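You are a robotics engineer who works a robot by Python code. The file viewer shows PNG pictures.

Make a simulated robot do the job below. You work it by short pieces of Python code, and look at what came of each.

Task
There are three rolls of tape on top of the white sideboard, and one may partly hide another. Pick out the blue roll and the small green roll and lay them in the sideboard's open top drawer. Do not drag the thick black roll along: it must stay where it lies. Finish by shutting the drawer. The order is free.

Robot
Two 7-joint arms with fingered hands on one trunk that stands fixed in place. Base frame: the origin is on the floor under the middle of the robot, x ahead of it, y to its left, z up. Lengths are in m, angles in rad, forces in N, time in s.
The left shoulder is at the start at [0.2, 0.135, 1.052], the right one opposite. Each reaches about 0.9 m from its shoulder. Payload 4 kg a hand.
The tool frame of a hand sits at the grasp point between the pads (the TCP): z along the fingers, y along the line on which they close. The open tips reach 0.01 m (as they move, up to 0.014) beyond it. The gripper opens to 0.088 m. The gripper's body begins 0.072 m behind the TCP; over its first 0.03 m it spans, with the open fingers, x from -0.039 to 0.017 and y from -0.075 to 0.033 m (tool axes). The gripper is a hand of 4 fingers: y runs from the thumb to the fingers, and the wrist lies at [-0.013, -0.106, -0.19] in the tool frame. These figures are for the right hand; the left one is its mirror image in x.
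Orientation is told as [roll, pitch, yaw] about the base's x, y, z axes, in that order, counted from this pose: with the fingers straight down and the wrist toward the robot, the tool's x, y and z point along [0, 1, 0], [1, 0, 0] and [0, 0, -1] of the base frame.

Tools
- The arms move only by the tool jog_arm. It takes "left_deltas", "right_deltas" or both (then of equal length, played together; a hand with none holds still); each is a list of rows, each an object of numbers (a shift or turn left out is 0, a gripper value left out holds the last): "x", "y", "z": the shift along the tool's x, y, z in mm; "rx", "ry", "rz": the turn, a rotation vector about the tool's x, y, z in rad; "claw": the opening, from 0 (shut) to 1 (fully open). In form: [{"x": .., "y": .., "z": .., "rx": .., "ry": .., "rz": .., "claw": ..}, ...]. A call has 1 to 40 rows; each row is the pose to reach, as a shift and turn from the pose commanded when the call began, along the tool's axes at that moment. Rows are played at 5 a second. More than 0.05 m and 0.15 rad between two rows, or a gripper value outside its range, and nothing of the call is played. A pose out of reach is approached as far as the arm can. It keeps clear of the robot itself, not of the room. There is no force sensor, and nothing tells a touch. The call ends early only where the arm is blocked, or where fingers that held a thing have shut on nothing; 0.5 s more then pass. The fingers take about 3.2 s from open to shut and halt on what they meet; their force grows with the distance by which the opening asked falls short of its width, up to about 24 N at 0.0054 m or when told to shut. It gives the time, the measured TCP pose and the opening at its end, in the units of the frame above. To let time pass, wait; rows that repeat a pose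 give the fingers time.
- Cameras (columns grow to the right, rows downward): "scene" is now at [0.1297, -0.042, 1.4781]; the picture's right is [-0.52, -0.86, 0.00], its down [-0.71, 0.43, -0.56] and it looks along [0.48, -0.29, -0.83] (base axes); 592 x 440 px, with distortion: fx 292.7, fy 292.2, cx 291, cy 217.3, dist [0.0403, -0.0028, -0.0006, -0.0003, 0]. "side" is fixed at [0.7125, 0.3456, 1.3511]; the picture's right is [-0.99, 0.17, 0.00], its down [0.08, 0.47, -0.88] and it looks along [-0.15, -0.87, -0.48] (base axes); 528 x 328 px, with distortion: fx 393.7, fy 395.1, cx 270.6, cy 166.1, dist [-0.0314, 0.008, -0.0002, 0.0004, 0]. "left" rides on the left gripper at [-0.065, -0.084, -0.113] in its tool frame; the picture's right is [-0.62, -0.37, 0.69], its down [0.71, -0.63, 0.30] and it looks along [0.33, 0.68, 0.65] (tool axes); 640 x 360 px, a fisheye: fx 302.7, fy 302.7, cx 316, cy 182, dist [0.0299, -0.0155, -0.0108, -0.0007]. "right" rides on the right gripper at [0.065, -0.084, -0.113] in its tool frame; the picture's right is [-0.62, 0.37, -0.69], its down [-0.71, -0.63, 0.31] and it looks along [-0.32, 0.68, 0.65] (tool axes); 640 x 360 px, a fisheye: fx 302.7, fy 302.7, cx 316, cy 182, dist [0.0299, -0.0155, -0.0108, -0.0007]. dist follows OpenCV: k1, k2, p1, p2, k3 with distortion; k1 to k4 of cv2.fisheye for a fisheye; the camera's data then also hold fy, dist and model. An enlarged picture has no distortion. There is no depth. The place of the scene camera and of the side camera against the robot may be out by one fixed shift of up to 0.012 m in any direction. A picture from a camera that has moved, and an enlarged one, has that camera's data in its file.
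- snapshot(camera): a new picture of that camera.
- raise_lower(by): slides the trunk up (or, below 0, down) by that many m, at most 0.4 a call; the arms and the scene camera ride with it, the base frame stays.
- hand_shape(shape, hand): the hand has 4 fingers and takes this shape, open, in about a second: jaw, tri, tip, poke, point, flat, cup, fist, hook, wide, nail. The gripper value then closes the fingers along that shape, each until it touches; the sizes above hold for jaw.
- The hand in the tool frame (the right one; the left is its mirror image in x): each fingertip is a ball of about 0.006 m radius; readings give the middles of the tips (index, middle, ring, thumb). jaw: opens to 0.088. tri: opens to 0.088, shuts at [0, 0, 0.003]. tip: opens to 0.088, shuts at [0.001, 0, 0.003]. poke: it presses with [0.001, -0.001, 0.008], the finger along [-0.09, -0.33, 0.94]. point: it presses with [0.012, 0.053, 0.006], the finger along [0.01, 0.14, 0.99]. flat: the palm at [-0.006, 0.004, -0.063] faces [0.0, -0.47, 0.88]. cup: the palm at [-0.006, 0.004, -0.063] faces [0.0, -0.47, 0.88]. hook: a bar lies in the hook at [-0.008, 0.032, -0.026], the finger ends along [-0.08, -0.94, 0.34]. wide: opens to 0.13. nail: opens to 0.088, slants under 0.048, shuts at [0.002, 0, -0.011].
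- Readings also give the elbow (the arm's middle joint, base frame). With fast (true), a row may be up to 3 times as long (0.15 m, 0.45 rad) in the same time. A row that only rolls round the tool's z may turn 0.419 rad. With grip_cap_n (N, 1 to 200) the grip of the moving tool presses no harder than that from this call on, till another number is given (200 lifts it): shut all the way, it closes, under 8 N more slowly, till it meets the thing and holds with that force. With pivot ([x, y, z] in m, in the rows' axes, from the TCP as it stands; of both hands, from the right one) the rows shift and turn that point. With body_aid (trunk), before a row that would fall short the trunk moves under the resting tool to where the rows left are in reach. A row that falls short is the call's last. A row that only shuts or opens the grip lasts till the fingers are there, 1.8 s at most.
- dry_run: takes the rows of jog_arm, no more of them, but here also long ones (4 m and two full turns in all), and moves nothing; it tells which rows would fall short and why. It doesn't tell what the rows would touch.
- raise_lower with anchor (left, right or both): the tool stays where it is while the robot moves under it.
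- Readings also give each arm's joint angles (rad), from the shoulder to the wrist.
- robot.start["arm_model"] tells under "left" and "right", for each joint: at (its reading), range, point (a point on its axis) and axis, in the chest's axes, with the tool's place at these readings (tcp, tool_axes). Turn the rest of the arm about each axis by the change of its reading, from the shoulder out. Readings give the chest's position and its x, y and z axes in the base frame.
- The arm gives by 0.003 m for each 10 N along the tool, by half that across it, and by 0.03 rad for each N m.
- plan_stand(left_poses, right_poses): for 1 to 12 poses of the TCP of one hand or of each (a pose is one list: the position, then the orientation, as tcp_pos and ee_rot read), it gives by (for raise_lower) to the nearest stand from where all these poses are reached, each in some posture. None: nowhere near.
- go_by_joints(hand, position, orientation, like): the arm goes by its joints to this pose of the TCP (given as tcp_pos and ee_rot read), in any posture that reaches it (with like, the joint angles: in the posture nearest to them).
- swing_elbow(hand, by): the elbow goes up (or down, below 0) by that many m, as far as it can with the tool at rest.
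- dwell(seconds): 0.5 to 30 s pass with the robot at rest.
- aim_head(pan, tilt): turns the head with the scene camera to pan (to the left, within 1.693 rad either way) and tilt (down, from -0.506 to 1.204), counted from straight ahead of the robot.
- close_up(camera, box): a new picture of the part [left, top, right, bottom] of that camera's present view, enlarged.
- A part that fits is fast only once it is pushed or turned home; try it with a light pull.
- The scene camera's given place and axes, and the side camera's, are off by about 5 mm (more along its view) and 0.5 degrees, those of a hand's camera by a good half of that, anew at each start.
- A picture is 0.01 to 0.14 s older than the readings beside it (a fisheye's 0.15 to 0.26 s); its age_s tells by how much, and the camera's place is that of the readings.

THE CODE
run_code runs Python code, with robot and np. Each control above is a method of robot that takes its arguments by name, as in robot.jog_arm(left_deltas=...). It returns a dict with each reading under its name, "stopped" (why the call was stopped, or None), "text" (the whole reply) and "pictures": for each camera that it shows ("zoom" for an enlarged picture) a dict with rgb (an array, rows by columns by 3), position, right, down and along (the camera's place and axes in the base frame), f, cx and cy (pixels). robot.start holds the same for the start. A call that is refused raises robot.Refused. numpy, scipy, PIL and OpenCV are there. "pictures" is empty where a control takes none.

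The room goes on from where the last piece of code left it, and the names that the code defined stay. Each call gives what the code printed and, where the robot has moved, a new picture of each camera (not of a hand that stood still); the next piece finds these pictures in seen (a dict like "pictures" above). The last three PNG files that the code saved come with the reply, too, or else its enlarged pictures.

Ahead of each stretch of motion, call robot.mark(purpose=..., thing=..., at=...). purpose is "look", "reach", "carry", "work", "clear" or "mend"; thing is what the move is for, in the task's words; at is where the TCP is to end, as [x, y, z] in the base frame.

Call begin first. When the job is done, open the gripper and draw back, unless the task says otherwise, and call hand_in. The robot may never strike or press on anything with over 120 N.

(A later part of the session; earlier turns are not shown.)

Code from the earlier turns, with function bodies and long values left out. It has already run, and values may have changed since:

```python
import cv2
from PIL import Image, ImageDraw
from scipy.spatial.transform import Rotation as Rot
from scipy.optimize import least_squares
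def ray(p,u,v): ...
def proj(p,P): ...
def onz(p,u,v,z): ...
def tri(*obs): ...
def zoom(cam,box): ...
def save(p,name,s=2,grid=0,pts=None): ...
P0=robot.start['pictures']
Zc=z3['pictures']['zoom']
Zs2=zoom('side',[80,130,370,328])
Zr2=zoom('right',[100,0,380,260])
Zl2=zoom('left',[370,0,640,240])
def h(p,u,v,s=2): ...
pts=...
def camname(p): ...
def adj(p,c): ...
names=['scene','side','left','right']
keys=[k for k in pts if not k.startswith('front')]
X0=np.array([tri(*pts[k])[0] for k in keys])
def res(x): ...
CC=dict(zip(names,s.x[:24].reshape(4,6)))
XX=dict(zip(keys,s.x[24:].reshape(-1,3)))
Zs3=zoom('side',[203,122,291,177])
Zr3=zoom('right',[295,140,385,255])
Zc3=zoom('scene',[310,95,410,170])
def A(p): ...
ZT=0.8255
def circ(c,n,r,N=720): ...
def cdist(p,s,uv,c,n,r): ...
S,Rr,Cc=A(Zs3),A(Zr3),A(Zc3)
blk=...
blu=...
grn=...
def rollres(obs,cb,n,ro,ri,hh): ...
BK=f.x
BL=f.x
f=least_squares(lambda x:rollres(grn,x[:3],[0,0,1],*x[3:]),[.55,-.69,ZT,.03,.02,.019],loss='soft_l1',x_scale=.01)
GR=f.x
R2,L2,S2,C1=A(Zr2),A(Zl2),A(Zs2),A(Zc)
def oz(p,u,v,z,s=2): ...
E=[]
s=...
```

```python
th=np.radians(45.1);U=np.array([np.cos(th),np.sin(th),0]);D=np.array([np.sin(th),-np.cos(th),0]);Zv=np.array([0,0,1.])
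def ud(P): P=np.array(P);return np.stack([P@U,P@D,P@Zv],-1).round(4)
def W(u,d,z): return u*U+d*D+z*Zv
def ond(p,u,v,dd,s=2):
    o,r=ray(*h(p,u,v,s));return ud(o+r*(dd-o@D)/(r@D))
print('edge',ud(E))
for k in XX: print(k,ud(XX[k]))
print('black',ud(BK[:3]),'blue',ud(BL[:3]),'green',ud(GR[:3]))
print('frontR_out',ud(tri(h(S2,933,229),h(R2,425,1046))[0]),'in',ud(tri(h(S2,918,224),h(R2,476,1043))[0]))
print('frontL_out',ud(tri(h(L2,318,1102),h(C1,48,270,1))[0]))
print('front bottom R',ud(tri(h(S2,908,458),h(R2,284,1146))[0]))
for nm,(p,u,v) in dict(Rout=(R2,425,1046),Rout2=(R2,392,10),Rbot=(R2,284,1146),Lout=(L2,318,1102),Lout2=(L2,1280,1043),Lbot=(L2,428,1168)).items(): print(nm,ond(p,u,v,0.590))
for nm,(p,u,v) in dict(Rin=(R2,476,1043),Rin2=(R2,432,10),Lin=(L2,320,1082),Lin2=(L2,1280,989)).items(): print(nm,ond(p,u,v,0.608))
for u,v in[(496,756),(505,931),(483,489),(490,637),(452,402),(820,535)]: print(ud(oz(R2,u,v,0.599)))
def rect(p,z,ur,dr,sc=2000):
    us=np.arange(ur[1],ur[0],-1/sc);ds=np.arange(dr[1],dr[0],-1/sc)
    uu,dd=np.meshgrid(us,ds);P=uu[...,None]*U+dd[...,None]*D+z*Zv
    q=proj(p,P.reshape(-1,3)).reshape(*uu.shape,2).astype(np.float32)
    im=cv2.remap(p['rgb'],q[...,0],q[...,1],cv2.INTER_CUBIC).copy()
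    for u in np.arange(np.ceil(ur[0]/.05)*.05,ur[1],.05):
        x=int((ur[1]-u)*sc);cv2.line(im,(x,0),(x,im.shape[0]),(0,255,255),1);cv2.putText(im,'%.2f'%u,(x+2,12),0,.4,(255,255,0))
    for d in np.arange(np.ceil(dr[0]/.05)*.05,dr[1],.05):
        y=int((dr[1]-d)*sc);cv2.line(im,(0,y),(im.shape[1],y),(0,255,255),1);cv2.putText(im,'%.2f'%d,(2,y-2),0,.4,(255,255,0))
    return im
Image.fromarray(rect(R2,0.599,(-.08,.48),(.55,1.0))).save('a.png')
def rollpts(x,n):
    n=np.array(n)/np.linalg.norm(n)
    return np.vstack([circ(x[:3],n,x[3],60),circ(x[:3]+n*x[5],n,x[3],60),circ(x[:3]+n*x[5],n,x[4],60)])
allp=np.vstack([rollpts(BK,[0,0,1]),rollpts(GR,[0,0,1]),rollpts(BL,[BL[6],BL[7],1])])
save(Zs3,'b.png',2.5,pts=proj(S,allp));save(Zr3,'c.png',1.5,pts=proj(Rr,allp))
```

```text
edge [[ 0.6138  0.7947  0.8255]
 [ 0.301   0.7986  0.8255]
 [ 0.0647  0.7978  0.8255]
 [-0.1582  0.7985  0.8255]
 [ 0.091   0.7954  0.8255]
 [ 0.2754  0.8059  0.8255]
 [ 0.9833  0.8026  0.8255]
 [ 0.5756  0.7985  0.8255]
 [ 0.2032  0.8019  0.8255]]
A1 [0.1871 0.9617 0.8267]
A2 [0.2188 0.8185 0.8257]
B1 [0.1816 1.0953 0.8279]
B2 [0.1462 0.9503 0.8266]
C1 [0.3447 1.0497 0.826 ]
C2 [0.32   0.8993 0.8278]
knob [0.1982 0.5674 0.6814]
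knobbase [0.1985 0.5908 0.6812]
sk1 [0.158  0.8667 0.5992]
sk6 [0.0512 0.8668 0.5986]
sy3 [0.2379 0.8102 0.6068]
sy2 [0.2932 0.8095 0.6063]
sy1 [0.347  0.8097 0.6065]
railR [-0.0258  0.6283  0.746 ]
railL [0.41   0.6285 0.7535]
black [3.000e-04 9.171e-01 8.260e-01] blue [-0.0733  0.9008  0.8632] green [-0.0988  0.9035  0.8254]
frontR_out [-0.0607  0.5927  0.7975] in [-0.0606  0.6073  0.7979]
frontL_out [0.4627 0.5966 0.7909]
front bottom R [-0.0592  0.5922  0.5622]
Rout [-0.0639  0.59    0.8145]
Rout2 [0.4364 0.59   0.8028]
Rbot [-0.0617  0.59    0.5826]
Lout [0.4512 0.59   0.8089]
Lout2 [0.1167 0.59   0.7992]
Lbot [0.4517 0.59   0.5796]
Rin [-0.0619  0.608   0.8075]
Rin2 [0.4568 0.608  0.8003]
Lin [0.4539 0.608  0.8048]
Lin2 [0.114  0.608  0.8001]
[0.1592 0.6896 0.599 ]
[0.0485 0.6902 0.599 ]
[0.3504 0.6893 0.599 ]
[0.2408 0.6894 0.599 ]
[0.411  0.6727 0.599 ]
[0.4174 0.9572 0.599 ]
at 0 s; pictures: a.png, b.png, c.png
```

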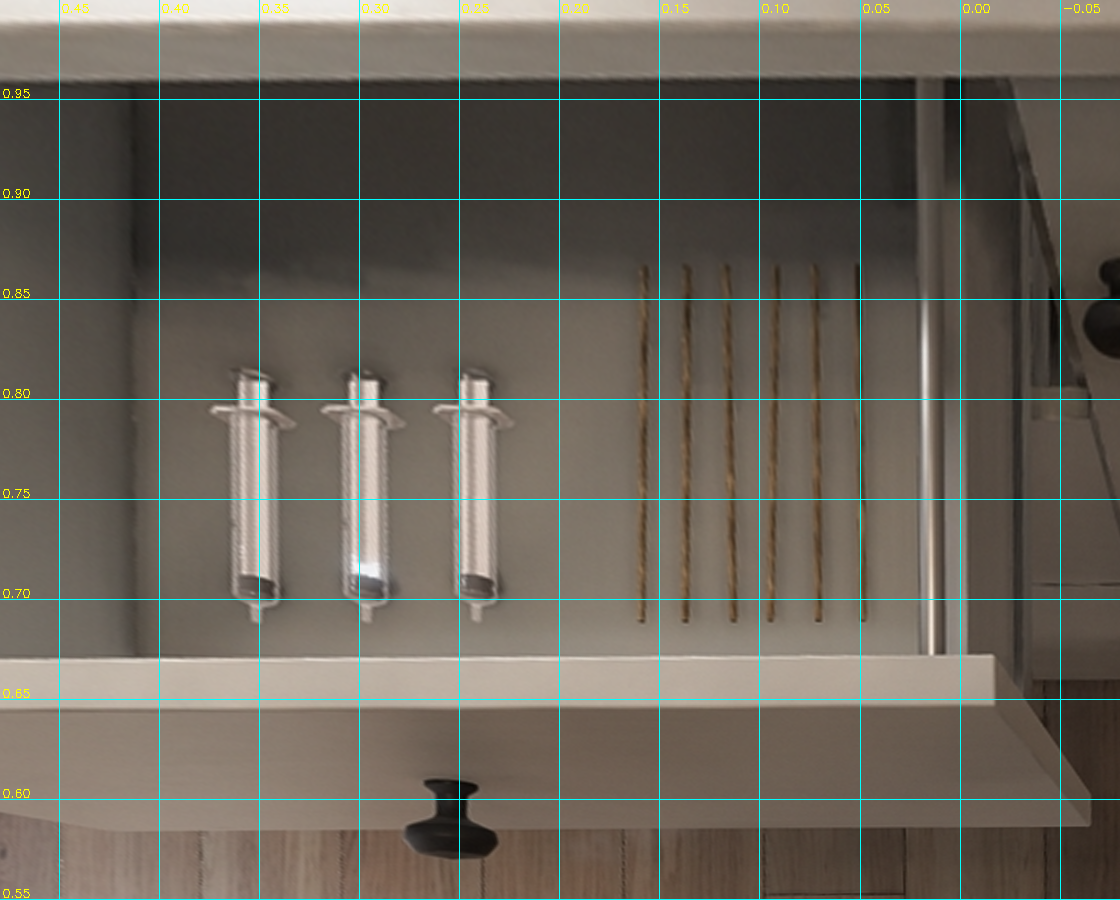

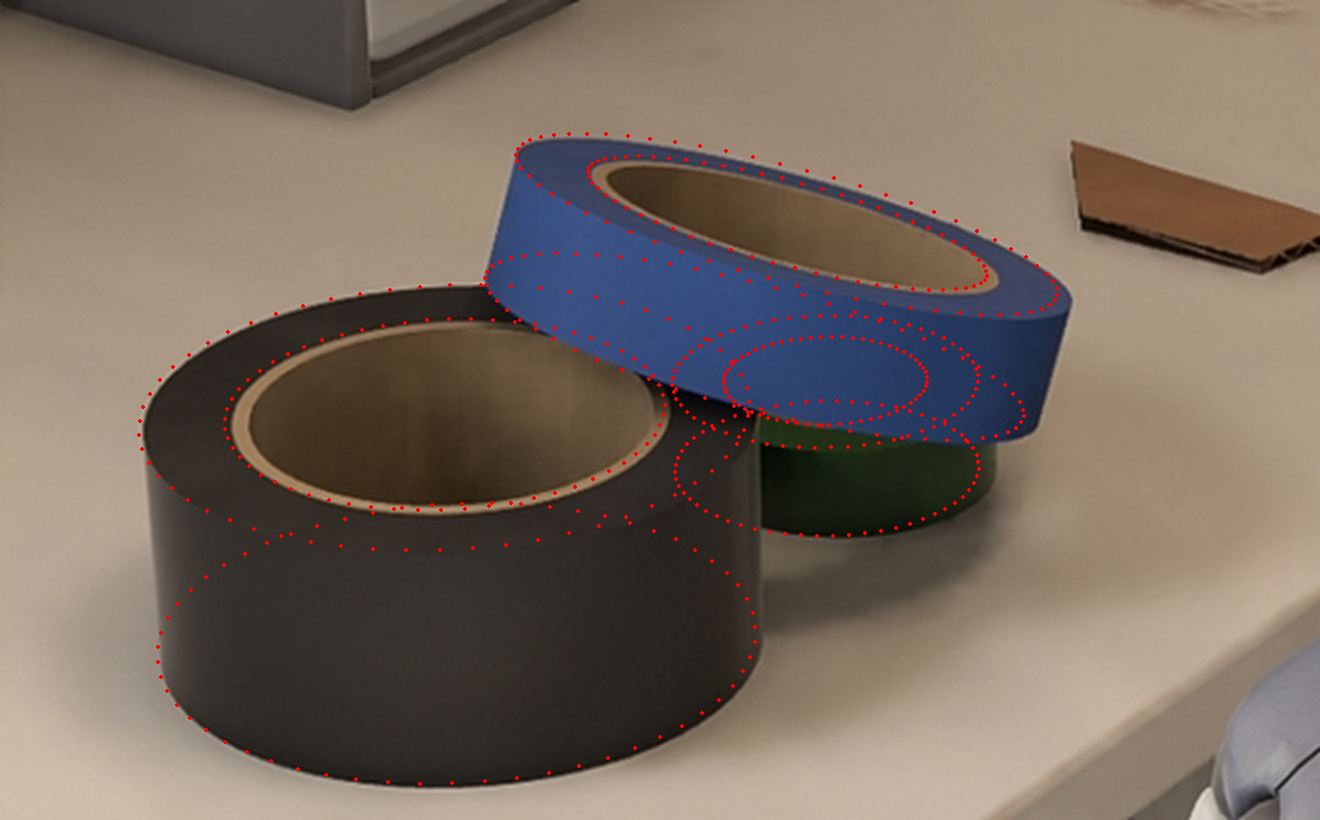

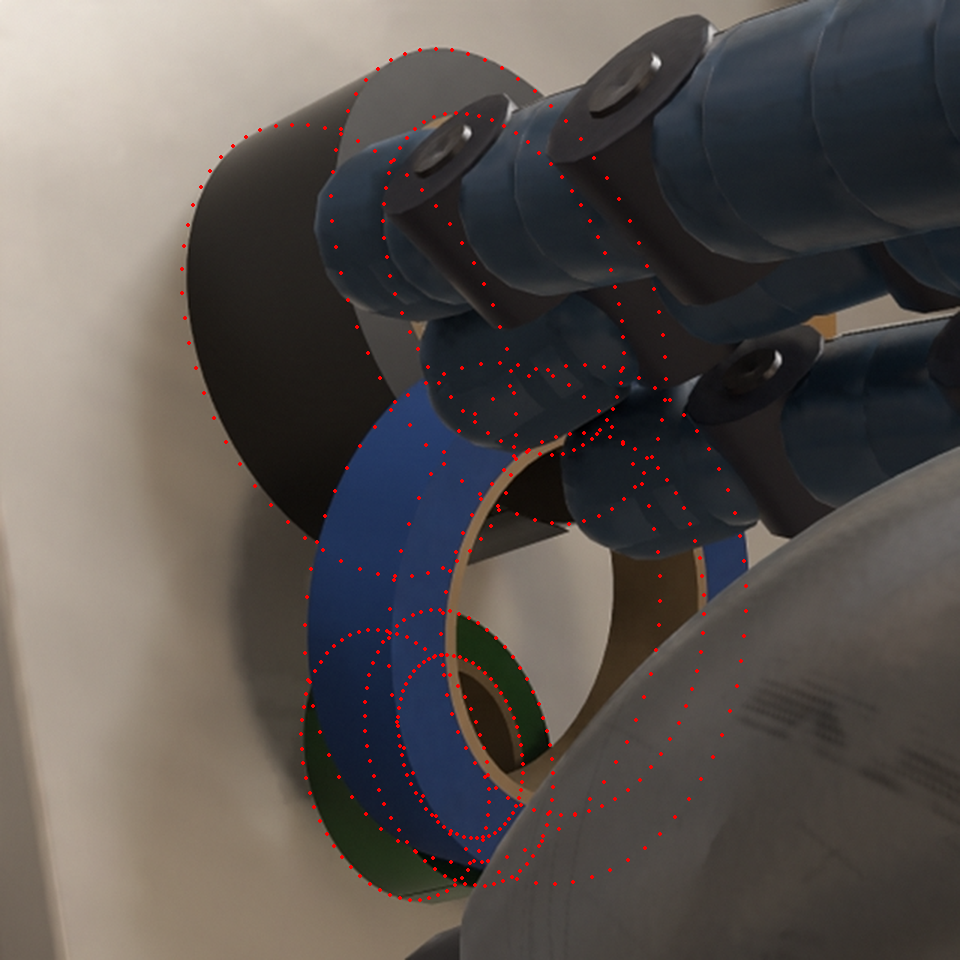

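```python
AM=robot.start['arm_model'];last=robot.start
def fk(side,q,rd=None):
    rd=rd or last;m=AM[side];R=np.eye(3);t=np.zeros(3);Ps=[];As=[]
    for i in range(7):
        p=np.array(m['point'][i]);a=np.array(m['axis'][i]);a/=np.linalg.norm(a)
        Ps.append(R@p+t);As.append(R@a)
        Ri=Rot.from_rotvec(a*(q[i]-m['at'][i])).as_matrix()
        t=R@(p-Ri@p)+t;R=R@Ri
    c=np.array(rd['chest position']);Cx=np.array(rd['chest axes']).T
    return np.array(Ps)@Cx.T+c,np.array(As)@Cx.T,Cx@(R@np.array(m['tcp'])+t)+c,Cx@R@np.array(m['tool_axes']).T
Ps,As,tc,Rt=fk('left',last['left_joint angles']);print(Ps.round(3),tc)
Za=zoom('side',[240,0,528,245])
line=[Ps[5]+As[4]*t for t in np.arange(0,.3,.02)]+[Ps[5]-As[6]*t for t in np.arange(0,.22,.02)]+[tc+Rt@np.array(f) for f in last['left_fingertips']]
v=Ps[5]-Za['position']
line+=list(circ(Ps[5],v,.05,40))+list(circ(Ps[5]+As[4]*.1,As[4],.045,30))+list(circ(Ps[5]-As[6]*.08,As[6],.04,30))
save(Za,'a.png',3,pts=proj(A(Za),line))
print('door knob L',ud(tri(h(R2,662,300),h(L2,365,966),h(C1,105,213,1))[0]),tri(h(R2,662,300),h(L2,365,966),h(C1,105,213,1))[1])
print('door knob R',ud(tri(h(R2,756,1134),h(S2,742,253))[0]))
Zk=zoom('right',[215,215,265,265]);Zk2=zoom('left',[395,75,445,125]);Zk3=zoom('right',[195,5,245,55]);Zk4=zoom('right',[105,70,155,120]);Zk5=zoom('left',[565,180,615,230])
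Image.fromarray(np.hstack([Zk['rgb'],Zk2['rgb'],Zk3['rgb']])).save('b.png');Image.fromarray(np.hstack([Zk4['rgb'],Zk5['rgb']])).save('c.png')
```

```text
[[ 0.2    0.135  0.901]
 [ 0.2    0.135  1.051]
 [ 0.213  0.126  1.158]
 [ 0.274  0.084  1.402]
 [ 0.354  0.022  1.363]
 [ 0.484 -0.079  1.22 ]
 [ 0.526 -0.079  1.164]] [ 0.5896742  -0.09170136  1.03037662]
door knob L [0.4899 0.7848 0.683 ] [0.0012, 0.0021, 0.0013]
door knob R [-0.0907  0.7856  0.6834]
at 0 s; pictures: a.png, b.png, c.png
```

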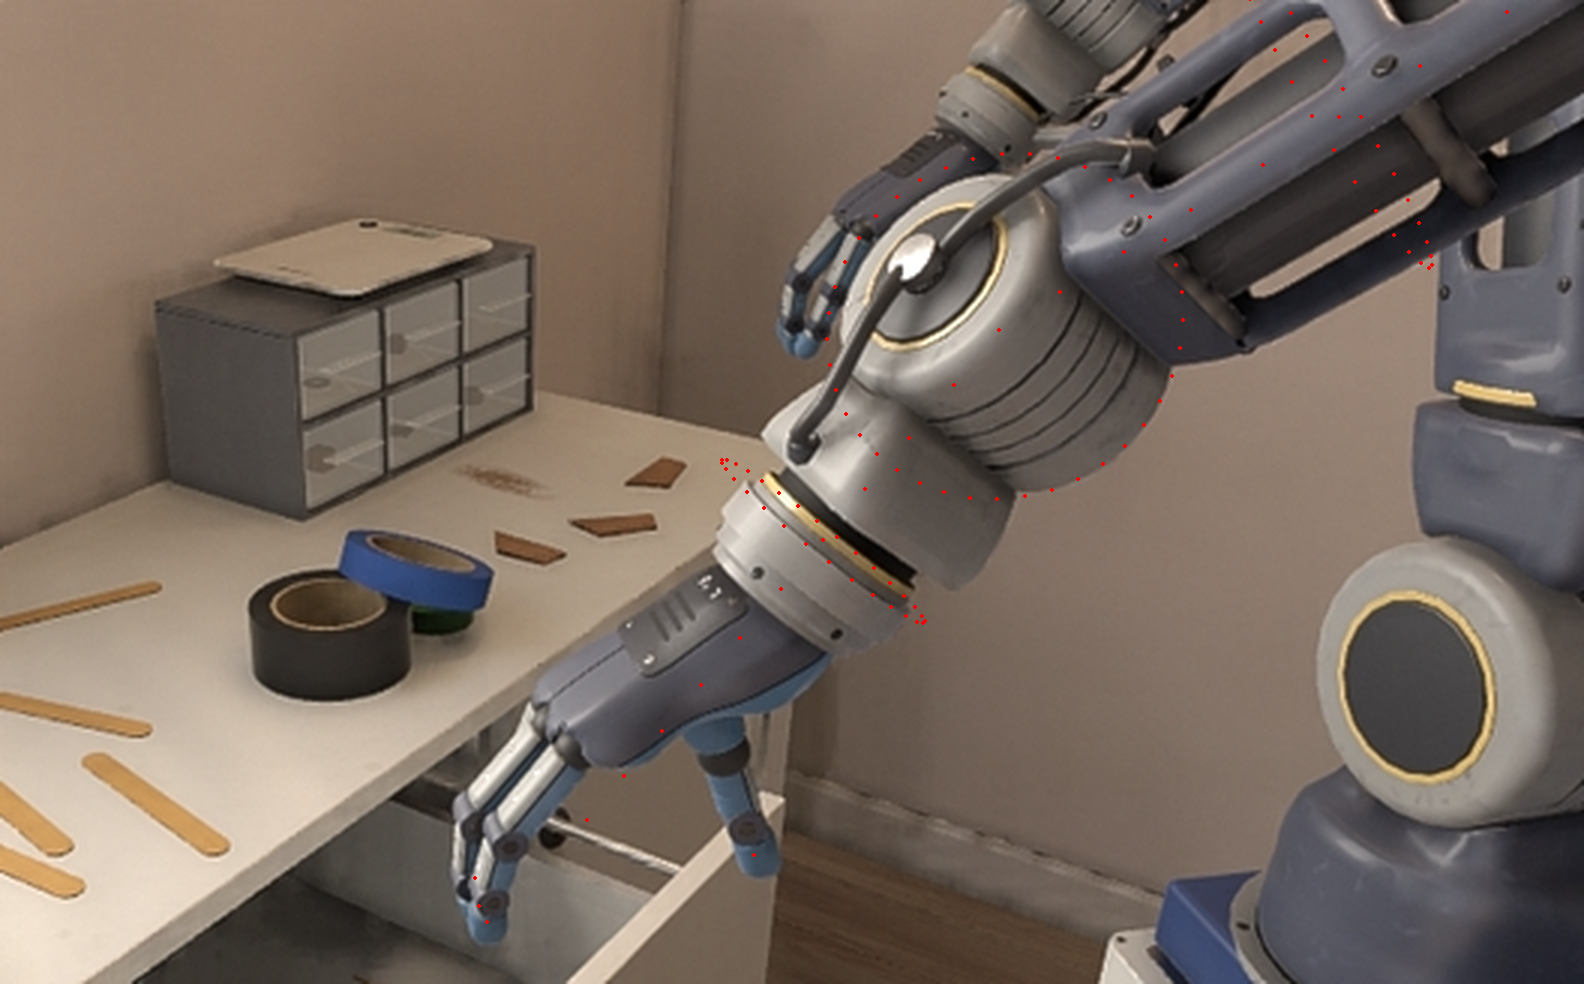

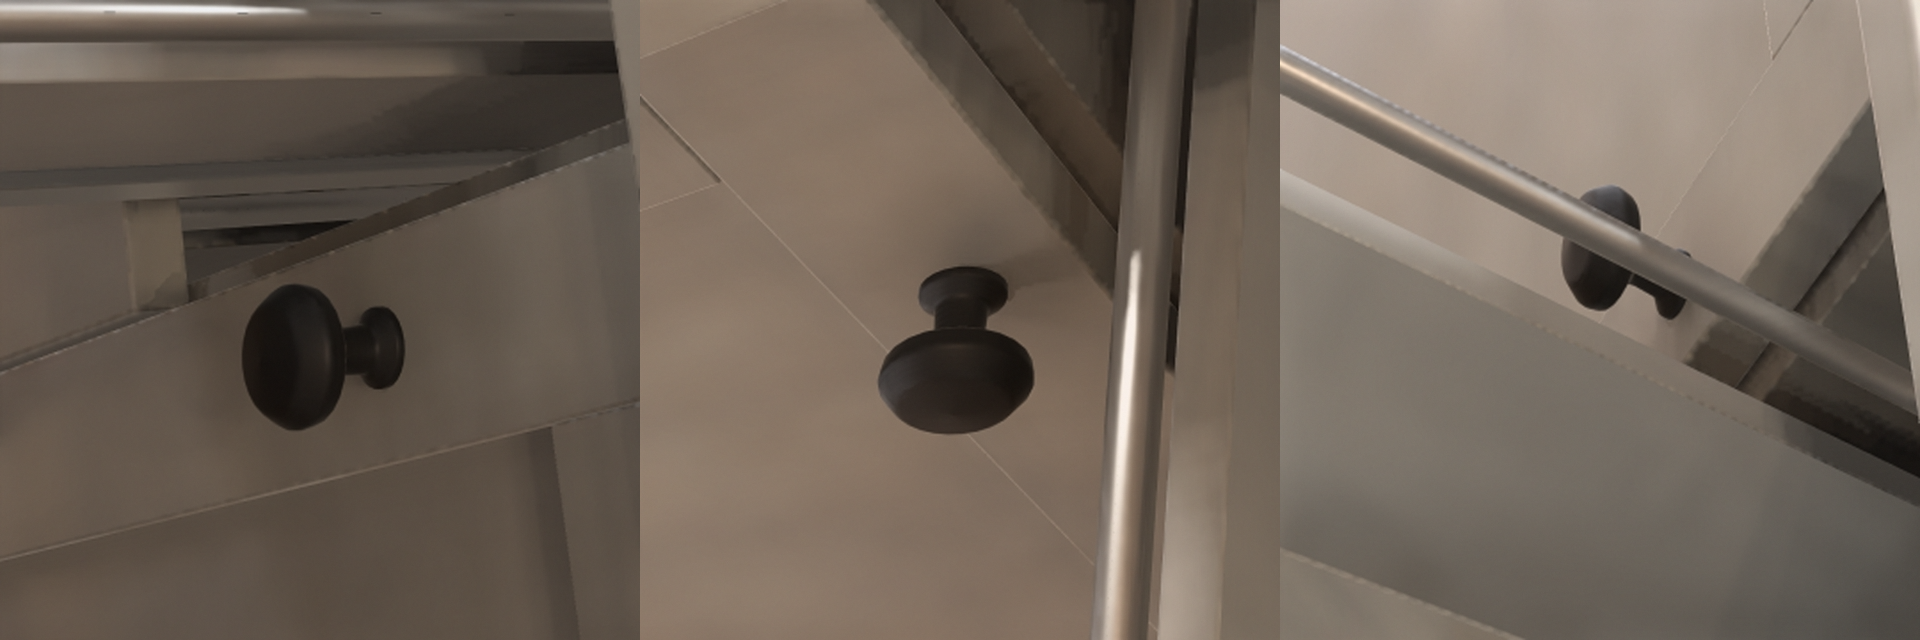

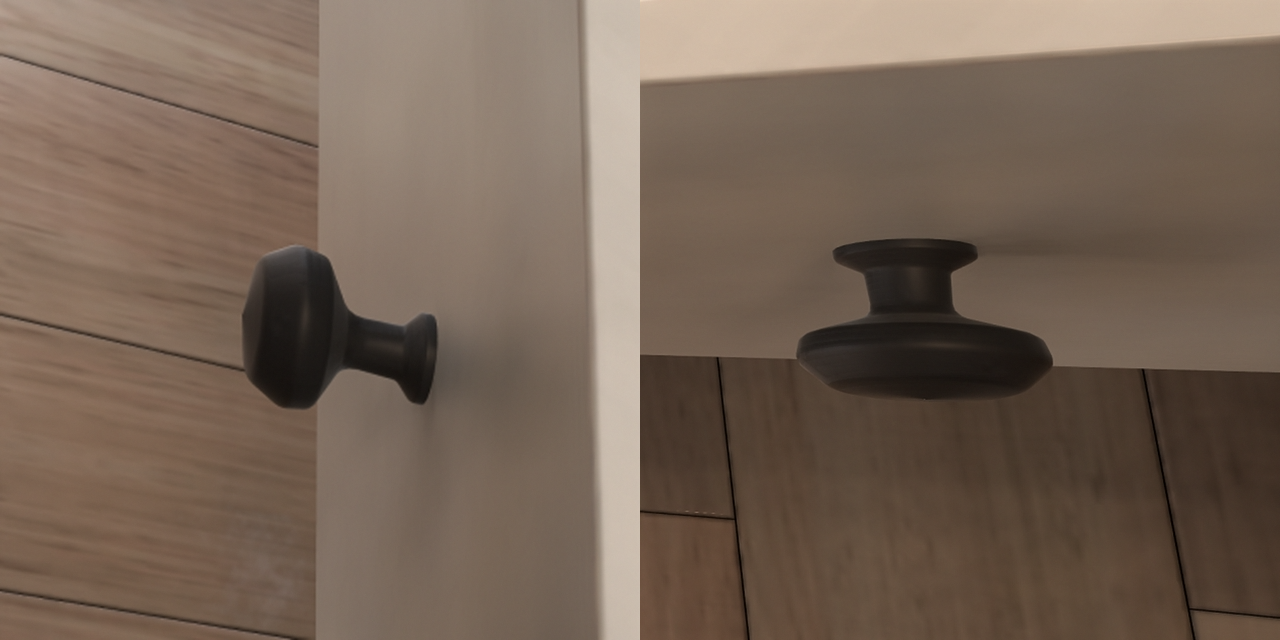

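```python
def rv(a,deg): return Rot.from_rotvec(np.array(a,float)*np.radians(deg)).as_matrix()
RB=np.stack([U,D,-Zv],1)
def ori(yaw=0,pitch=0):  # yaw to the left of D; pitch>0: fingers point forward
    return rv(Zv,yaw)@RB@rv([1,0,0],-pitch)
print(ud(ori(0,10)[:,2]))
def ik(side,p,R,q0,rd=None):
    q=np.array(q0,float)
    for it in range(60):
        Ps,As,t,Rt=fk(side,q,rd)
        e=np.r_[p-t,Rot.from_matrix(R@Rt.T).as_rotvec()]
        if np.linalg.norm(e)<1e-5:break
        J=np.vstack([np.cross(As,t-Ps).T,As.T])
        dq=J.T@np.linalg.solve(J@J.T+1e-5*np.eye(6),e);q+=dq*min(1,.15/np.abs(dq).max())
    return q,np.linalg.norm(e)
boxes={'top':([-.6,.797,.800],[1,1.3,.826]),'front':([-.062,.590,.56],[.46,.610,.802]),'sideL':([.412,.6,.58],[.44,1.1,.765]),'sideR':([-.04,.6,.58],[-.015,1.1,.765]),'syr':([.22,.69,.59],[.375,.815,.618])}
def bd(P,b):
    P=ud(P);return np.linalg.norm(np.maximum(0,np.maximum(np.array(b[0])-P,P-np.array(b[1]))),axis=-1)
def body(side,q,rd=None):
    Ps,As,t,R=fk(side,q,rd);sx=1 if side=='right' else -1
    fa=Ps[4]-Ps[5];fa/=np.linalg.norm(fa);ha=Ps[6]-Ps[5];ha/=np.linalg.norm(ha)
    B=[('wrist',Ps[5],.053)]+[('fore',Ps[5]+fa*s,.045+.1*(s-.05)) for s in np.arange(.05,.3,.02)]+[('hand',Ps[5]+ha*s,.04) for s in(.05,.075,.1)]
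    B+=[('cam',t+R@np.array([.068*sx,-.09,-.119]),.025),('knuck',t+R@np.array([-.01*sx,.02,-.07]),.02)]
    return B
def clr(side,q,rd=None):
    B=body(side,q,rd);o={}
    for k,b in boxes.items():
        ds=[(round(float(bd(p,b)-r),3),n) for n,p,r in B];o[k]=min(ds)
    return o
q0=last['right_joint angles']
for dz in(0,.1):
  rd=dict(last);rd['chest position']=np.array(last['chest position'])+[0,0,dz]
  for (u,d,yaw,pit) in[(.29,.832,12,0),(.29,.832,12,5),(.29,.832,12,10),(.2,.84,0,0),(.2,.84,0,5),(.2,.84,0,10),(.195,.76,0,-12)]:
    q,e=ik('right',W(u,d,.612),ori(yaw,pit),q0,rd);Ps=fk('right',q,rd)[0]
    print(dz,u,d,yaw,pit,q.round(2),round(e,4),'elb',ud(Ps[3]),'wr',ud(Ps[5]),clr('right',q,rd))
```

```text
[-0.      0.1736 -0.9848]
0 0.29 0.832 12 0 [ 0.24  1.43 -0.23  1.27  3.12  0.16 -2.74] 0.0 elb [0.2247 0.5513 1.0669] wr [0.2557 0.731  0.8018] {'top': (0.013, 'hand'), 'front': (0.06, 'fore'), 'sideL': (0.049, 'cam'), 'sideR': (0.22, 'wrist'), 'syr': (0.055, 'knuck')}
0 0.29 0.832 12 5 [ 0.24  1.43 -0.21  1.33  3.28  0.3  -2.91] 0.0 elb [0.2261 0.5505 1.067 ] wr [0.2523 0.7152 0.7918] {'top': (0.027, 'hand'), 'front': (0.045, 'fore'), 'sideL': (0.051, 'cam'), 'sideR': (0.216, 'wrist'), 'syr': (0.053, 'knuck')}
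0 0.29 0.832 12 10 [ 0.27  1.43 -0.14  1.37  3.38  0.45 -3.07] 0.0 elb [0.2176 0.5553 1.066 ] wr [0.2491 0.7003 0.7805] {'top': (0.041, 'hand'), 'front': (0.031, 'fore'), 'sideL': (0.053, 'cam'), 'sideR': (0.212, 'wrist'), 'syr': (0.051, 'knuck')}
0 0.2 0.84 0 0 [ 0.32  1.41 -0.28  1.37  3.21  0.21 -2.71] 0.0 elb [0.1983 0.5645 1.075 ] wr [0.1874 0.7341 0.8018] {'top': (0.01, 'hand'), 'front': (0.065, 'fore'), 'sideL': (0.119, 'cam'), 'sideR': (0.153, 'wrist'), 'syr': (0.064, 'knuck')}
0 0.2 0.84 0 5 [ 0.32  1.41 -0.26  1.42  3.38  0.35 -2.88] 0.0 elb [0.1985 0.5644 1.0744] wr [0.1874 0.7179 0.7918] {'top': (0.024, 'hand'), 'front': (0.051, 'fore'), 'sideL': (0.119, 'cam'), 'sideR': (0.151, 'wrist'), 'syr': (0.062, 'knuck')}
0 0.2 0.84 0 10 [ 0.36  1.41 -0.18  1.46  3.48  0.5  -3.04] 0.0 elb [0.1882 0.5691 1.0732] wr [0.1874 0.7027 0.7805] {'top': (0.039, 'hand'), 'front': (0.036, 'fore'), 'sideL': (0.119, 'cam'), 'sideR': (0.15, 'wrist'), 'syr': (0.06, 'hand')}
0 0.195 0.76 0 -12 [ 0.34  1.3  -0.21  1.58  2.96  0.14 -2.53] 0.0 elb [0.1926 0.5623 1.1122] wr [0.1824 0.6958 0.8197] {'top': (0.044, 'hand'), 'front': (0.035, 'wrist'), 'sideL': (0.124, 'cam'), 'sideR': (0.152, 'wrist'), 'syr': (0.048, 'knuck')}
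0.1 0.29 0.832 12 0 [ 0.27  1.72 -0.23  0.94  3.29  0.12 -2.88] 0.0 elb [0.2118 0.5459 1.0612] wr [0.2557 0.731  0.8018] {'top': (0.013, 'hand'), 'front': (0.058, 'fore'), 'sideL': (0.049, 'cam'), 'sideR': (0.22, 'wrist'), 'syr': (0.055, 'knuck')}
0.1 0.29 0.832 12 5 [ 0.28  1.72 -0.18  1.    3.43  0.27 -3.06] 0.0 elb [0.2106 0.547  1.0629] wr [0.2523 0.7152 0.7918] {'top': (0.027, 'hand'), 'front': (0.044, 'fore'), 'sideL': (0.051, 'cam'), 'sideR': (0.216, 'wrist'), 'syr': (0.053, 'knuck')}
0.1 0.29 0.832 12 10 [ 0.32  1.72 -0.08  1.04  3.47  0.43 -3.2 ] 0.0 elb [0.1993 0.5525 1.0619] wr [0.2491 0.7003 0.7805] {'top': (0.041, 'hand'), 'front': (0.031, 'fore'), 'sideL': (0.053, 'cam'), 'sideR': (0.212, 'wrist'), 'syr': (0.051, 'knuck')}
0.1 0.2 0.84 0 0 [ 0.35  1.69 -0.28  1.06  3.39  0.19 -2.85] 0.0 elb [0.1857 0.5617 1.0735] wr [0.1874 0.7341 0.8018] {'top': (0.01, 'hand'), 'front': (0.065, 'fore'), 'sideL': (0.119, 'cam'), 'sideR': (0.153, 'wrist'), 'syr': (0.064, 'knuck')}
0.1 0.2 0.84 0 5 [ 0.37  1.69 -0.21  1.11  3.52  0.34 -3.03] 0.0 elb [0.1818 0.5635 1.074 ] wr [0.1874 0.7179 0.7918] {'top': (0.024, 'hand'), 'front': (0.05, 'fore'), 'sideL': (0.119, 'cam'), 'sideR': (0.151, 'wrist'), 'syr': (0.062, 'knuck')}
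0.1 0.2 0.84 0 10 [ 0.42  1.69 -0.11  1.15  3.56  0.5  -3.18] 0.0 elb [0.1677 0.5687 1.0723] wr [0.1874 0.7027 0.7805] {'top': (0.039, 'hand'), 'front': (0.036, 'fore'), 'sideL': (0.119, 'cam'), 'sideR': (0.15, 'wrist'), 'syr': (0.06, 'hand')}
0.1 0.195 0.76 0 -12 [ 0.36  1.57 -0.19  1.32  3.15  0.15 -2.69] 0.0 elb [0.1867 0.5685 1.1151] wr [0.1824 0.6958 0.8197] {'top': (0.044, 'hand'), 'front': (0.035, 'wrist'), 'sideL': (0.124, 'cam'), 'sideR': (0.152, 'wrist'), 'syr': (0.048, 'knuck')}
at 0 s; pictures: none, as the robot has not moved
```

```python
from scipy.spatial.transform import Slerp
R00=np.array([[0,1,0],[1,0,0],[0,0,-1.]]).T
def pose(side,rd=None):
    rd=rd or last
    return np.array(rd[side+'_tcp_pos']),Rot.from_euler('xyz',rd[side+'_ee_rot']).as_matrix()@R00
CMD={s:pose(s) for s in('left','right')}
def rows(side,path):
    p0,R0=CMD[side];out=[]
    for p,R,c in path:
        t=R0.T@(p-p0)*1000;r=Rot.from_matrix(R0.T@R).as_rotvec()
        o=dict(zip(['x','y','z','rx','ry','rz'],[float(v) for v in np.r_[t,r]]))
        if c is not None:o['claw']=float(c)
        out.append(o)
    return out
def lin(a,b,n):
    sl=Slerp([0,1],Rot.from_matrix([a[1],b[1]]))
    return [(a[0]+(b[0]-a[0])*t,sl(t).as_matrix(),b[2] if len(b)>2 else None) for t in np.arange(1,n+1)/n]
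def blue_grasp(BL,yaw=0,al=10):
    n=np.array([BL[6],BL[7],1]);n/=np.linalg.norm(n)
    y=rv(Zv,yaw)@D;y-=n*(y@n);y/=np.linalg.norm(y);x=np.cross(y,-n)
    R=np.stack([x,y,-n],1)@rv([1,0,0],-al)
    return BL[:3]+n*.015-y*.046+x*.008,R,n
for yawd in(-5,5,15,30):
    g,Rg,nb=blue_grasp(BL,0)
    way=[CMD['right'],(g+nb*.06,Rg),(g,Rg),(g+Zv*.06,Rg),(W(.1,.69,.94),ori(yawd/2,10)),(W(.24,.675,.86),ori(yawd,10)),(W(.25,.675,.77),ori(yawd,10)),(W(.275,.77,.67),ori(yawd,10)),(W(.29,.835,.642),ori(yawd,12)),(W(.29,.835,.612),ori(yawd,10))]
    q=np.array(last['right_joint angles']);print('yaw',yawd)
    for a,b in zip(way[:-1],way[1:]):
        for p,R,c in lin(a,b,10): q,e=ik('right',p,R,q)
        c=clr('right',q);print(ud(b[0]),q.round(2),ud(fk('right',q)[0][3]),c['top'],c['front'],c['sideL'])
    print(robot.dry_run(right_deltas=rows('right',[(p,R,None) for p,R in way[1:]]))['text'])
```

```text
yaw -5
[-0.0883  0.848   0.9324] [ 1.33  0.73  0.2   1.73  1.81  0.43 -1.94] [-0.0875  0.4694  1.2951] (0.152, 'hand') (0.239, 'hand') (0.516, 'cam')
[-0.0691  0.8536  0.8758] [ 1.26  0.84  0.15  1.73  2.07  0.48 -2.2 ] [-0.083   0.4998  1.2647] (0.096, 'hand') (0.192, 'wrist') (0.472, 'cam')
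[-0.0691  0.8536  0.9358] [ 1.31  0.72  0.22  1.73  1.86  0.4  -1.97] [-0.08    0.4711  1.2975] (0.155, 'hand') (0.241, 'hand') (0.501, 'cam')
[0.1  0.69 0.94] [ 0.25  0.35 -0.43  2.38  3.21  0.36 -2.99] [0.1104 0.3782 1.3785] (0.191, 'knuck') (0.199, 'hand') (0.341, 'cam')
[0.24  0.675 0.86 ] [-0.2   0.67 -0.49  2.26  3.76  0.43 -3.02] [0.2438 0.3885 1.3138] (0.137, 'knuck') (0.118, 'hand') (0.195, 'cam')
[0.25  0.675 0.77 ] [-0.12  0.92 -0.35  2.19  3.72  0.59 -2.88] [0.2788 0.4372 1.2429] (0.097, 'knuck') (0.028, 'hand') (0.114, 'cam')
[0.275 0.77  0.67 ] [-0.02  1.26 -0.36  1.71  3.77  0.45 -2.91] [0.2915 0.4917 1.1274] (0.041, 'knuck') (-0.01, 'wrist') (0.035, 'cam')
[0.29  0.835 0.642] [-0.01  1.44 -0.46  1.38  3.9   0.3  -2.98] [0.2926 0.5015 1.0653] (0.026, 'hand') (0.027, 'fore') (0.019, 'cam')
[0.29  0.835 0.612] [ 0.    1.51 -0.47  1.3   3.93  0.25 -2.99] [0.2888 0.505  1.0385] (0.043, 'hand') (0.015, 'fore') (0.02, 'cam')
right hand would fall short: row 5, 6, 7, 8, 9 (row 5: the arm would meet the other arm; short by 0.123 m and 0.035 rad; another posture of the arm reaches the last pose; with body_aid the robot looks for a place from which the rows are in reach)
right fingertips at the last pose, as now bent (base frame): [[0.83, -0.418, 0.621], [0.82, -0.428, 0.62], [0.809, -0.437, 0.623], [0.763, -0.347, 0.605]]
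yaw 5
[-0.0883  0.848   0.9324] [ 1.33  0.73  0.2   1.73  1.81  0.43 -1.94] [-0.0875  0.4694  1.2951] (0.152, 'hand') (0.239, 'hand') (0.516, 'cam')
[-0.0691  0.8536  0.8758] [ 1.26  0.84  0.15  1.73  2.07  0.48 -2.2 ] [-0.083   0.4998  1.2647] (0.096, 'hand') (0.192, 'wrist') (0.472, 'cam')
[-0.0691  0.8536  0.9358] [ 1.31  0.72  0.22  1.73  1.86  0.4  -1.97] [-0.08    0.4711  1.2975] (0.155, 'hand') (0.241, 'hand') (0.501, 'cam')
[0.1  0.69 0.94] [ 0.39  0.33 -0.31  2.38  3.06  0.38 -2.96] [0.0925 0.3814 1.3802] (0.191, 'knuck') (0.199, 'hand') (0.348, 'cam')
[0.24  0.675 0.86 ] [-0.01  0.62 -0.33  2.3   3.51  0.52 -3.02] [0.2068 0.4125 1.324 ] (0.136, 'knuck') (0.118, 'hand') (0.206, 'cam')
[0.25  0.675 0.77 ] [ 0.03  0.89 -0.24  2.22  3.5   0.7  -2.92] [0.2455 0.4638 1.2506] (0.095, 'knuck') (0.028, 'hand') (0.129, 'cam')
[0.275 0.77  0.67 ] [ 0.12  1.23 -0.24  1.74  3.5   0.56 -2.94] [0.2562 0.5183 1.1385] (0.041, 'knuck') (-0.009, 'wrist') (0.054, 'cam')
[0.29  0.835 0.642] [ 0.14  1.38 -0.28  1.43  3.55  0.43 -2.98] [0.2532 0.5319 1.0835] (0.024, 'hand') (0.031, 'wrist') (0.039, 'cam')
[0.29  0.835 0.612] [ 0.15  1.46 -0.28  1.34  3.57  0.39 -2.98] [0.2505 0.5356 1.057 ] (0.041, 'hand') (0.025, 'fore') (0.039, 'cam')
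right hand would fall short: row 5, 6, 7, 8, 9 (row 5: the arm would meet the other arm; short by 0.087 m and 0.017 rad; another posture of the arm reaches the last pose; with body_aid the robot looks for a place from which the rows are in reach)
right fingertips at the last pose, as now bent (base frame): [[0.836, -0.412, 0.621], [0.827, -0.423, 0.62], [0.818, -0.434, 0.623], [0.757, -0.353, 0.605]]
yaw 15
[-0.0883  0.848   0.9324] [ 1.33  0.73  0.2   1.73  1.81  0.43 -1.94] [-0.0875  0.4694  1.2951] (0.152, 'hand') (0.239, 'hand') (0.516, 'cam')
[-0.0691  0.8536  0.8758] [ 1.26  0.84  0.15  1.73  2.07  0.48 -2.2 ] [-0.083   0.4998  1.2647] (0.096, 'hand') (0.192, 'wrist') (0.472, 'cam')
[-0.0691  0.8536  0.9358] [ 1.31  0.72  0.22  1.73  1.86  0.4  -1.97] [-0.08    0.4711  1.2975] (0.155, 'hand') (0.241, 'hand') (0.501, 'cam')
[0.1  0.69 0.94] [ 0.53  0.33 -0.2   2.38  2.9   0.39 -2.91] [0.0762 0.3843 1.3808] (0.191, 'knuck') (0.199, 'hand') (0.355, 'cam')
[0.24  0.675 0.86 ] [ 0.17  0.6  -0.2   2.32  3.26  0.57 -3.03] [0.1742 0.4312 1.3286] (0.135, 'knuck') (0.118, 'hand') (0.218, 'cam')
[0.25  0.675 0.77 ] [ 0.17  0.87 -0.16  2.24  3.28  0.77 -2.98] [0.213  0.4857 1.2544] (0.093, 'knuck') (0.029, 'hand') (0.146, 'cam')
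[0.275 0.77  0.67 ] [ 0.24  1.21 -0.15  1.76  3.26  0.62 -2.98] [0.2221 0.5394 1.1438] (0.04, 'knuck') (-0.005, 'wrist') (0.075, 'cam')
[0.29  0.835 0.642] [ 0.27  1.36 -0.16  1.45  3.26  0.5  -2.99] [0.2162 0.5539 1.0912] (0.021, 'hand') (0.037, 'wrist') (0.06, 'cam')
[0.29  0.835 0.612] [ 0.28  1.43 -0.16  1.36  3.26  0.45 -2.99] [0.2146 0.557  1.0645] (0.038, 'hand') (0.035, 'fore') (0.06, 'cam')
right hand would fall short: row 5, 6, 7, 8, 9 (row 5: the arm would meet the other arm; short by 0.036 m and 0.035 rad; another posture of the arm reaches the last pose; with body_aid the robot looks for a place from which the rows are in reach)
right fingertips at the last pose, as now bent (base frame): [[0.84, -0.404, 0.621], [0.834, -0.417, 0.62], [0.826, -0.429, 0.623], [0.753, -0.36, 0.605]]
yaw 30
[-0.0883  0.848   0.9324] [ 1.33  0.73  0.2   1.73  1.81  0.43 -1.94] [-0.0875  0.4694  1.2951] (0.152, 'hand') (0.239, 'hand') (0.516, 'cam')
[-0.0691  0.8536  0.8758] [ 1.26  0.84  0.15  1.73  2.07  0.48 -2.2 ] [-0.083   0.4998  1.2647] (0.096, 'hand') (0.192, 'wrist') (0.472, 'cam')
[-0.0691  0.8536  0.9358] [ 1.31  0.72  0.22  1.73  1.86  0.4  -1.97] [-0.08    0.4711  1.2975] (0.155, 'hand') (0.241, 'hand') (0.501, 'cam')
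[0.1  0.69 0.94] [ 0.72  0.33 -0.05  2.36  2.64  0.4  -2.83] [0.0537 0.3884 1.3802] (0.19, 'knuck') (0.199, 'hand') (0.366, 'cam')
[0.24  0.675 0.86 ] [ 0.41  0.59 -0.04  2.3   2.87  0.59 -3.03] [0.1284 0.4535 1.3295] (0.133, 'knuck') (0.119, 'hand') (0.224, 'knuck')
[0.25  0.675 0.77 ] [ 0.37  0.87 -0.05  2.23  2.95  0.79 -3.08] [0.1641 0.5112 1.2561] (0.092, 'knuck') (0.03, 'hand') (0.164, 'knuck')
[0.275 0.77  0.67 ] [ 0.41  1.21 -0.03  1.75  2.9   0.64 -3.04] [0.171  0.5635 1.1452] (0.04, 'knuck') (0.006, 'cam') (0.108, 'cam')
[0.29  0.835 0.642] [ 0.46  1.36 -0.    1.43  2.83  0.51 -3.  ] [0.1609 0.5779 1.0917] (0.013, 'hand') (0.054, 'wrist') (0.095, 'cam')
[0.29  0.835 0.612] [ 0.46  1.43  0.    1.34  2.82  0.46 -2.99] [0.1612 0.5799 1.0647] (0.024, 'wrist') (0.052, 'fore') (0.093, 'cam')
right hand would fall short: row 7 (row 7: the arm would meet the other arm; short by 0.088 m and 0.0 rad; another posture of the arm reaches the last pose; with body_aid the robot looks for a place from which the rows are in reach)
right fingertips at the last pose, as now bent (base frame): [[0.843, -0.392, 0.621], [0.841, -0.406, 0.62], [0.837, -0.419, 0.623], [0.748, -0.372, 0.605]]
at 0 s; pictures: scene, side
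```

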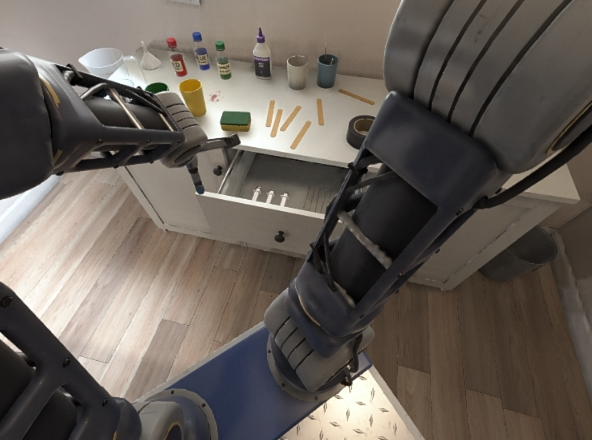

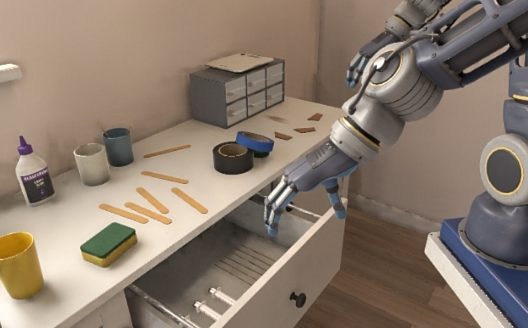

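```python
g,Rg,nb=blue_grasp(BL,0,10)
pre=g+nb*.075
q=np.array(last['right_joint angles'])
for p,R,c in lin(CMD['right'],(pre,Rg),10): q,e=ik('right',p,R,q)
qf=q+np.array([0,0,0,0,-np.pi,-2*q[5],np.pi]);print(qf.round(2))
for t in np.linspace(0,1,9):
    qq=np.array(q0)*(1-t)+qf*t;Ps,As,tc,Rt=fk('right',qq);print(ud(tc),ud(Rt[:,2]),ud(Rt[:,1]))
# roll in the tool frame
cb_t=Rg.T@(BL[:3]-g);n_t=Rg.T@nb
bluepts_t=np.vstack([circ(cb_t,n_t,.054,24),circ(cb_t+n_t*.025,n_t,.054,24)])
print(cb_t,n_t)
def simple_body(p,R,fa):
    w=p+R@np.array([-.0125,-.106,-.19]);ha=R@np.array([0,.6026,.798])
    C=[w]+[w+fa*s for s in(.05,.08,.11)]+[w+ha*s for s in(.05,.075,.1)]+[p+R@np.array([.068,-.09,-.119]),p+R@np.array([-.01,.02,-.07]),p+R@np.array([-.01,-.015,-.085]),p+R@np.array([0,-.04,-.06])]
    return np.array(C),np.array([.053,.045,.048,.051,.04,.04,.04,.025,.02,.03,.015])
fa=W(-.12,-.42,.9);fa/=np.linalg.norm(fa)
for z in[.86,.83,.80,.77,.74,.71,.68,.66,.645,.63,.612]:
    best=[]
    for d in np.arange(.64,.86,.005):
        for pit in(0,3,6,10,13):
            p=W(.27,d,z);R=ori(20,pit);C,r=simple_body(p,R,fa);bp=p+bluepts_t@R.T
            m=min(min((bd(C,boxes[k])-r).min(),bd(bp,boxes[k]).min()) for k in('top','front'))
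            best.append((round(m,3),round(d,3),pit,round(bp[:,2].min(),3)))
    print(z,[max([b for b in best if b[2]==pit]) for pit in(0,3,6,10,13)])
```

```text
[ 1.33  0.71  0.19  1.72 -1.41 -0.44  1.29]
[-0.1341  0.5922  1.0842] [-0.e+00 -6.e-04 -1.e+00] [ 7.050e-01  7.092e-01 -4.000e-04]
[-0.1745  0.5894  1.0441] [-0.112  -0.2324 -0.9662] [ 0.4874  0.8345 -0.2572]
[-0.2152  0.6019  1.0176] [-0.205  -0.3426 -0.9169] [ 0.2254  0.895  -0.3848]
[-0.2484  0.6327  1.0007] [-0.2813 -0.3383 -0.898 ] [-0.0037  0.9362 -0.3516]
[-0.2657  0.6799  0.9898] [-0.3317 -0.2346 -0.9138] [-0.1407  0.9701 -0.1979]
[-0.2593  0.7368  0.9814] [-0.3223 -0.0582 -0.9448] [-1.799e-01  9.837e-01  8.000e-04]
[-0.2254  0.7919  0.9724] [-0.2116  0.1364 -0.9678] [-0.1609  0.9718  0.1722]
[-0.1668  0.8319  0.9607] [ 0.0135  0.2694 -0.9629] [-0.1271  0.9557  0.2656]
[-0.0933  0.8465  0.9464] [ 0.3107  0.2661 -0.9125] [-0.0858  0.9639  0.252 ]
[-0.008       0.04269643  0.02275993] [-6.93832037e-17  1.73648178e-01 -9.84807753e-01]
0.86 [(np.float64(0.051), np.float64(0.65), 0, np.float64(0.828)), (np.float64(0.05), np.float64(0.65), 3, np.float64(0.833)), (np.float64(0.051), np.float64(0.645), 6, np.float64(0.838)), (np.float64(0.051), np.float64(0.65), 10, np.float64(0.845)), (np.float64(0.053), np.float64(0.65), 13, np.float64(0.845))]
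0.83 [(np.float64(0.038), np.float64(0.655), 0, np.float64(0.798)), (np.float64(0.038), np.float64(0.655), 3, np.float64(0.803)), (np.float64(0.039), np.float64(0.655), 6, np.float64(0.808)), (np.float64(0.039), np.float64(0.655), 10, np.float64(0.815)), (np.float64(0.04), np.float64(0.655), 13, np.float64(0.815))]
0.8 [(np.float64(0.038), np.float64(0.66), 0, np.float64(0.768)), (np.float64(0.037), np.float64(0.66), 3, np.float64(0.773)), (np.float64(0.037), np.float64(0.66), 6, np.float64(0.778)), (np.float64(0.035), np.float64(0.66), 10, np.float64(0.785)), (np.float64(0.033), np.float64(0.665), 13, np.float64(0.785))]
0.77 [(np.float64(0.036), np.float64(0.69), 0, np.float64(0.738)), (np.float64(0.032), np.float64(0.69), 3, np.float64(0.743)), (np.float64(0.028), np.float64(0.69), 6, np.float64(0.748)), (np.float64(0.021), np.float64(0.69), 10, np.float64(0.755)), (np.float64(0.017), np.float64(0.69), 13, np.float64(0.755))]
0.74 [(np.float64(0.032), np.float64(0.72), 0, np.float64(0.708)), (np.float64(0.027), np.float64(0.73), 3, np.float64(0.713)), (np.float64(0.022), np.float64(0.74), 6, np.float64(0.718)), (np.float64(0.017), np.float64(0.75), 10, np.float64(0.725)), (np.float64(0.012), np.float64(0.755), 13, np.float64(0.725))]
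0.71 [(np.float64(0.013), np.float64(0.745), 0, np.float64(0.678)), (np.float64(0.01), np.float64(0.755), 3, np.float64(0.683)), (np.float64(0.008), np.float64(0.76), 6, np.float64(0.688)), (np.float64(0.006), np.float64(0.765), 10, np.float64(0.695)), (np.float64(0.004), np.float64(0.77), 13, np.float64(0.695))]
0.68 [(np.float64(0.022), np.float64(0.765), 0, np.float64(0.648)), (np.float64(0.021), np.float64(0.775), 3, np.float64(0.653)), (np.float64(0.022), np.float64(0.78), 6, np.float64(0.658)), (np.float64(0.019), np.float64(0.79), 10, np.float64(0.665)), (np.float64(0.016), np.float64(0.8), 13, np.float64(0.665))]
0.66 [(np.float64(0.028), np.float64(0.775), 0, np.float64(0.628)), (np.float64(0.025), np.float64(0.785), 3, np.float64(0.633)), (np.float64(0.023), np.float64(0.79), 6, np.float64(0.638)), (np.float64(0.022), np.float64(0.805), 10, np.float64(0.645)), (np.float64(0.021), np.float64(0.815), 13, np.float64(0.645))]
0.645 [(np.float64(0.029), np.float64(0.78), 0, np.float64(0.613)), (np.float64(0.027), np.float64(0.79), 3, np.float64(0.618)), (np.float64(0.026), np.float64(0.8), 6, np.float64(0.623)), (np.float64(0.026), np.float64(0.815), 10, np.float64(0.63)), (np.float64(0.026), np.float64(0.825), 13, np.float64(0.63))]
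0.63 [(np.float64(0.032), np.float64(0.79), 0, np.float64(0.598)), (np.float64(0.031), np.float64(0.8), 3, np.float64(0.603)), (np.float64(0.03), np.float64(0.81), 6, np.float64(0.608)), (np.float64(0.032), np.float64(0.82), 10, np.float64(0.615)), (np.float64(0.03), np.float64(0.835), 13, np.float64(0.615))]
0.612 [(np.float64(0.037), np.float64(0.795), 0, np.float64(0.58)), (np.float64(0.035), np.float64(0.805), 3, np.float64(0.585)), (np.float64(0.035), np.float64(0.82), 6, np.float64(0.59)), (np.float64(0.035), np.float64(0.835), 10, np.float64(0.597)), (np.float64(0.033), np.float64(0.845), 13, np.float64(0.597))]
at 0 s; pictures: none, as the robot has not moved
```

```python
def simple_body(p,R,fa):
    w=p+R@np.array([-.0125,-.106,-.19]);ha=R@np.array([0,.6026,.798])
    C=[w]+[w+fa*s for s in(.05,.08,.11)]+[w+ha*s for s in(.05,.075,.09)]+[p+R@np.array([.068,-.09,-.119]),p+R@np.array([-.01,.02,-.062]),p+R@np.array([-.01,-.015,-.078]),p+R@np.array([0,-.04,-.06])]
    return np.array(C),np.array([.053,.045,.048,.051,.04,.04,.04,.021,.02,.028,.015])
for z in[.80,.77,.74,.725,.71,.695,.68,.66,.645,.612]:
    best=[]
    for yaw in(-30,-15,0,15):
      for pit in(0,5,10):
        R=ori(yaw,pit);bb=[]
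        for d in np.arange(.64,.86,.005):
            p=W(.22,d,z);C,r=simple_body(p,R,fa);bp=p+bluepts_t@R.T
            m=min(min((bd(C,boxes[k])-r).min(),bd(bp,boxes[k]).min()) for k in('top','front'))
            bb.append((int(m*1000),int(round(d*1000))))
        best.append('%d/%d:%d@%d'%(yaw,pit,*max(bb)))
    print(z,' '.join(best))
for yaw,pit,roll in[(0,15,0),(0,20,0),(-10,15,0),(-10,15,10),(0,16,10)]:
    Rm=rv(D,roll)@ori(yaw,pit);pm=g+nb*.09-D*.02
    qm,e=ik('right',pm,Rm,qf);tr=np.array([ud(fk('right',np.array(q0)*(1-t)+qm*t)[2]) for t in np.linspace(0,1,9)])
    print(yaw,pit,roll,ud(Rm[:,2]),qm.round(2),tr[:,0].min(),np.linalg.norm(np.diff(tr,axis=0),axis=1).sum().round(3),np.linalg.norm(tr[0]-tr[-1]).round(3))
```

```text
0.8 -30/0:37@670 -30/5:36@670 -30/10:37@670 -15/0:36@665 -15/5:37@660 -15/10:35@665 0/0:37@660 0/5:36@660 0/10:35@660 15/0:37@660 15/5:36@660 15/10:35@660
0.77 -30/0:38@690 -30/5:32@690 -30/10:26@690 -15/0:36@695 -15/5:28@700 -15/10:22@690 0/0:37@695 0/5:28@705 0/10:21@690 15/0:35@695 15/5:28@695 15/10:21@690
0.74 -30/0:41@720 -30/5:39@730 -30/10:34@740 -15/0:39@720 -15/5:35@730 -15/10:31@740 0/0:37@720 0/5:31@730 0/10:23@745 15/0:36@715 15/5:28@730 15/10:20@745
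0.725 -30/0:36@730 -30/5:33@735 -30/10:30@745 -15/0:34@725 -15/5:30@735 -15/10:26@745 0/0:28@730 0/5:24@740 0/10:18@750 15/0:23@730 15/5:17@745 15/10:11@755
0.71 -30/0:36@735 -30/5:31@745 -30/10:26@755 -15/0:33@735 -15/5:28@745 -15/10:21@755 0/0:26@740 0/5:21@750 0/10:17@760 15/0:19@745 15/5:15@755 15/10:12@765
0.695 -30/0:36@745 -30/5:29@760 -30/10:22@780 -15/0:32@750 -15/5:26@765 -15/10:20@790 0/0:30@750 0/5:25@765 0/10:19@785 15/0:25@760 15/5:22@770 15/10:20@780
0.68 -30/0:35@765 -30/5:29@780 -30/10:24@800 -15/0:32@770 -15/5:26@785 -15/10:22@805 0/0:31@770 0/5:25@785 0/10:21@805 15/0:29@770 15/5:27@780 15/10:22@800
0.66 -30/0:31@780 -30/5:27@795 -30/10:24@810 -15/0:28@785 -15/5:25@800 -15/10:21@815 0/0:27@785 0/5:24@800 0/10:19@815 15/0:28@775 15/5:24@795 15/10:22@810
0.645 -30/0:30@785 -30/5:28@800 -30/10:27@815 -15/0:28@790 -15/5:25@810 -15/10:25@825 0/0:28@790 0/5:24@810 0/10:24@825 15/0:29@785 15/5:25@800 15/10:24@820
0.612 -30/0:38@800 -30/5:35@820 -30/10:35@835 -15/0:36@805 -15/5:35@825 -15/10:34@845 0/0:35@805 0/5:34@825 0/10:33@845 15/0:36@800 15/5:34@820 15/10:33@840
0 15 0 [-0.      0.2588 -0.9659] [ 1.15  0.57  0.03  1.85 -1.02 -0.3   0.77] -0.2316 0.399 0.266
0 20 0 [-0.      0.342  -0.9397] [ 1.11  0.58 -0.04  1.91 -0.8  -0.44  0.57] -0.2295 0.394 0.266
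-10 15 0 [-0.0449  0.2549 -0.9659] [ 0.91  0.57 -0.21  1.89 -0.68 -0.27  0.67] -0.2099 0.365 0.266
-10 15 10 [ 0.1235  0.2549 -0.9591] [ 1.17  0.57  0.05  1.85 -0.99 -0.26  0.97] -0.2244 0.389 0.266
0 16 10 [ 0.1669  0.2756 -0.9467] [ 1.3   0.61  0.15  1.83 -1.23 -0.38  1.03] -0.2492 0.43 0.266
at 0 s; pictures: none, as the robot has not moved
```

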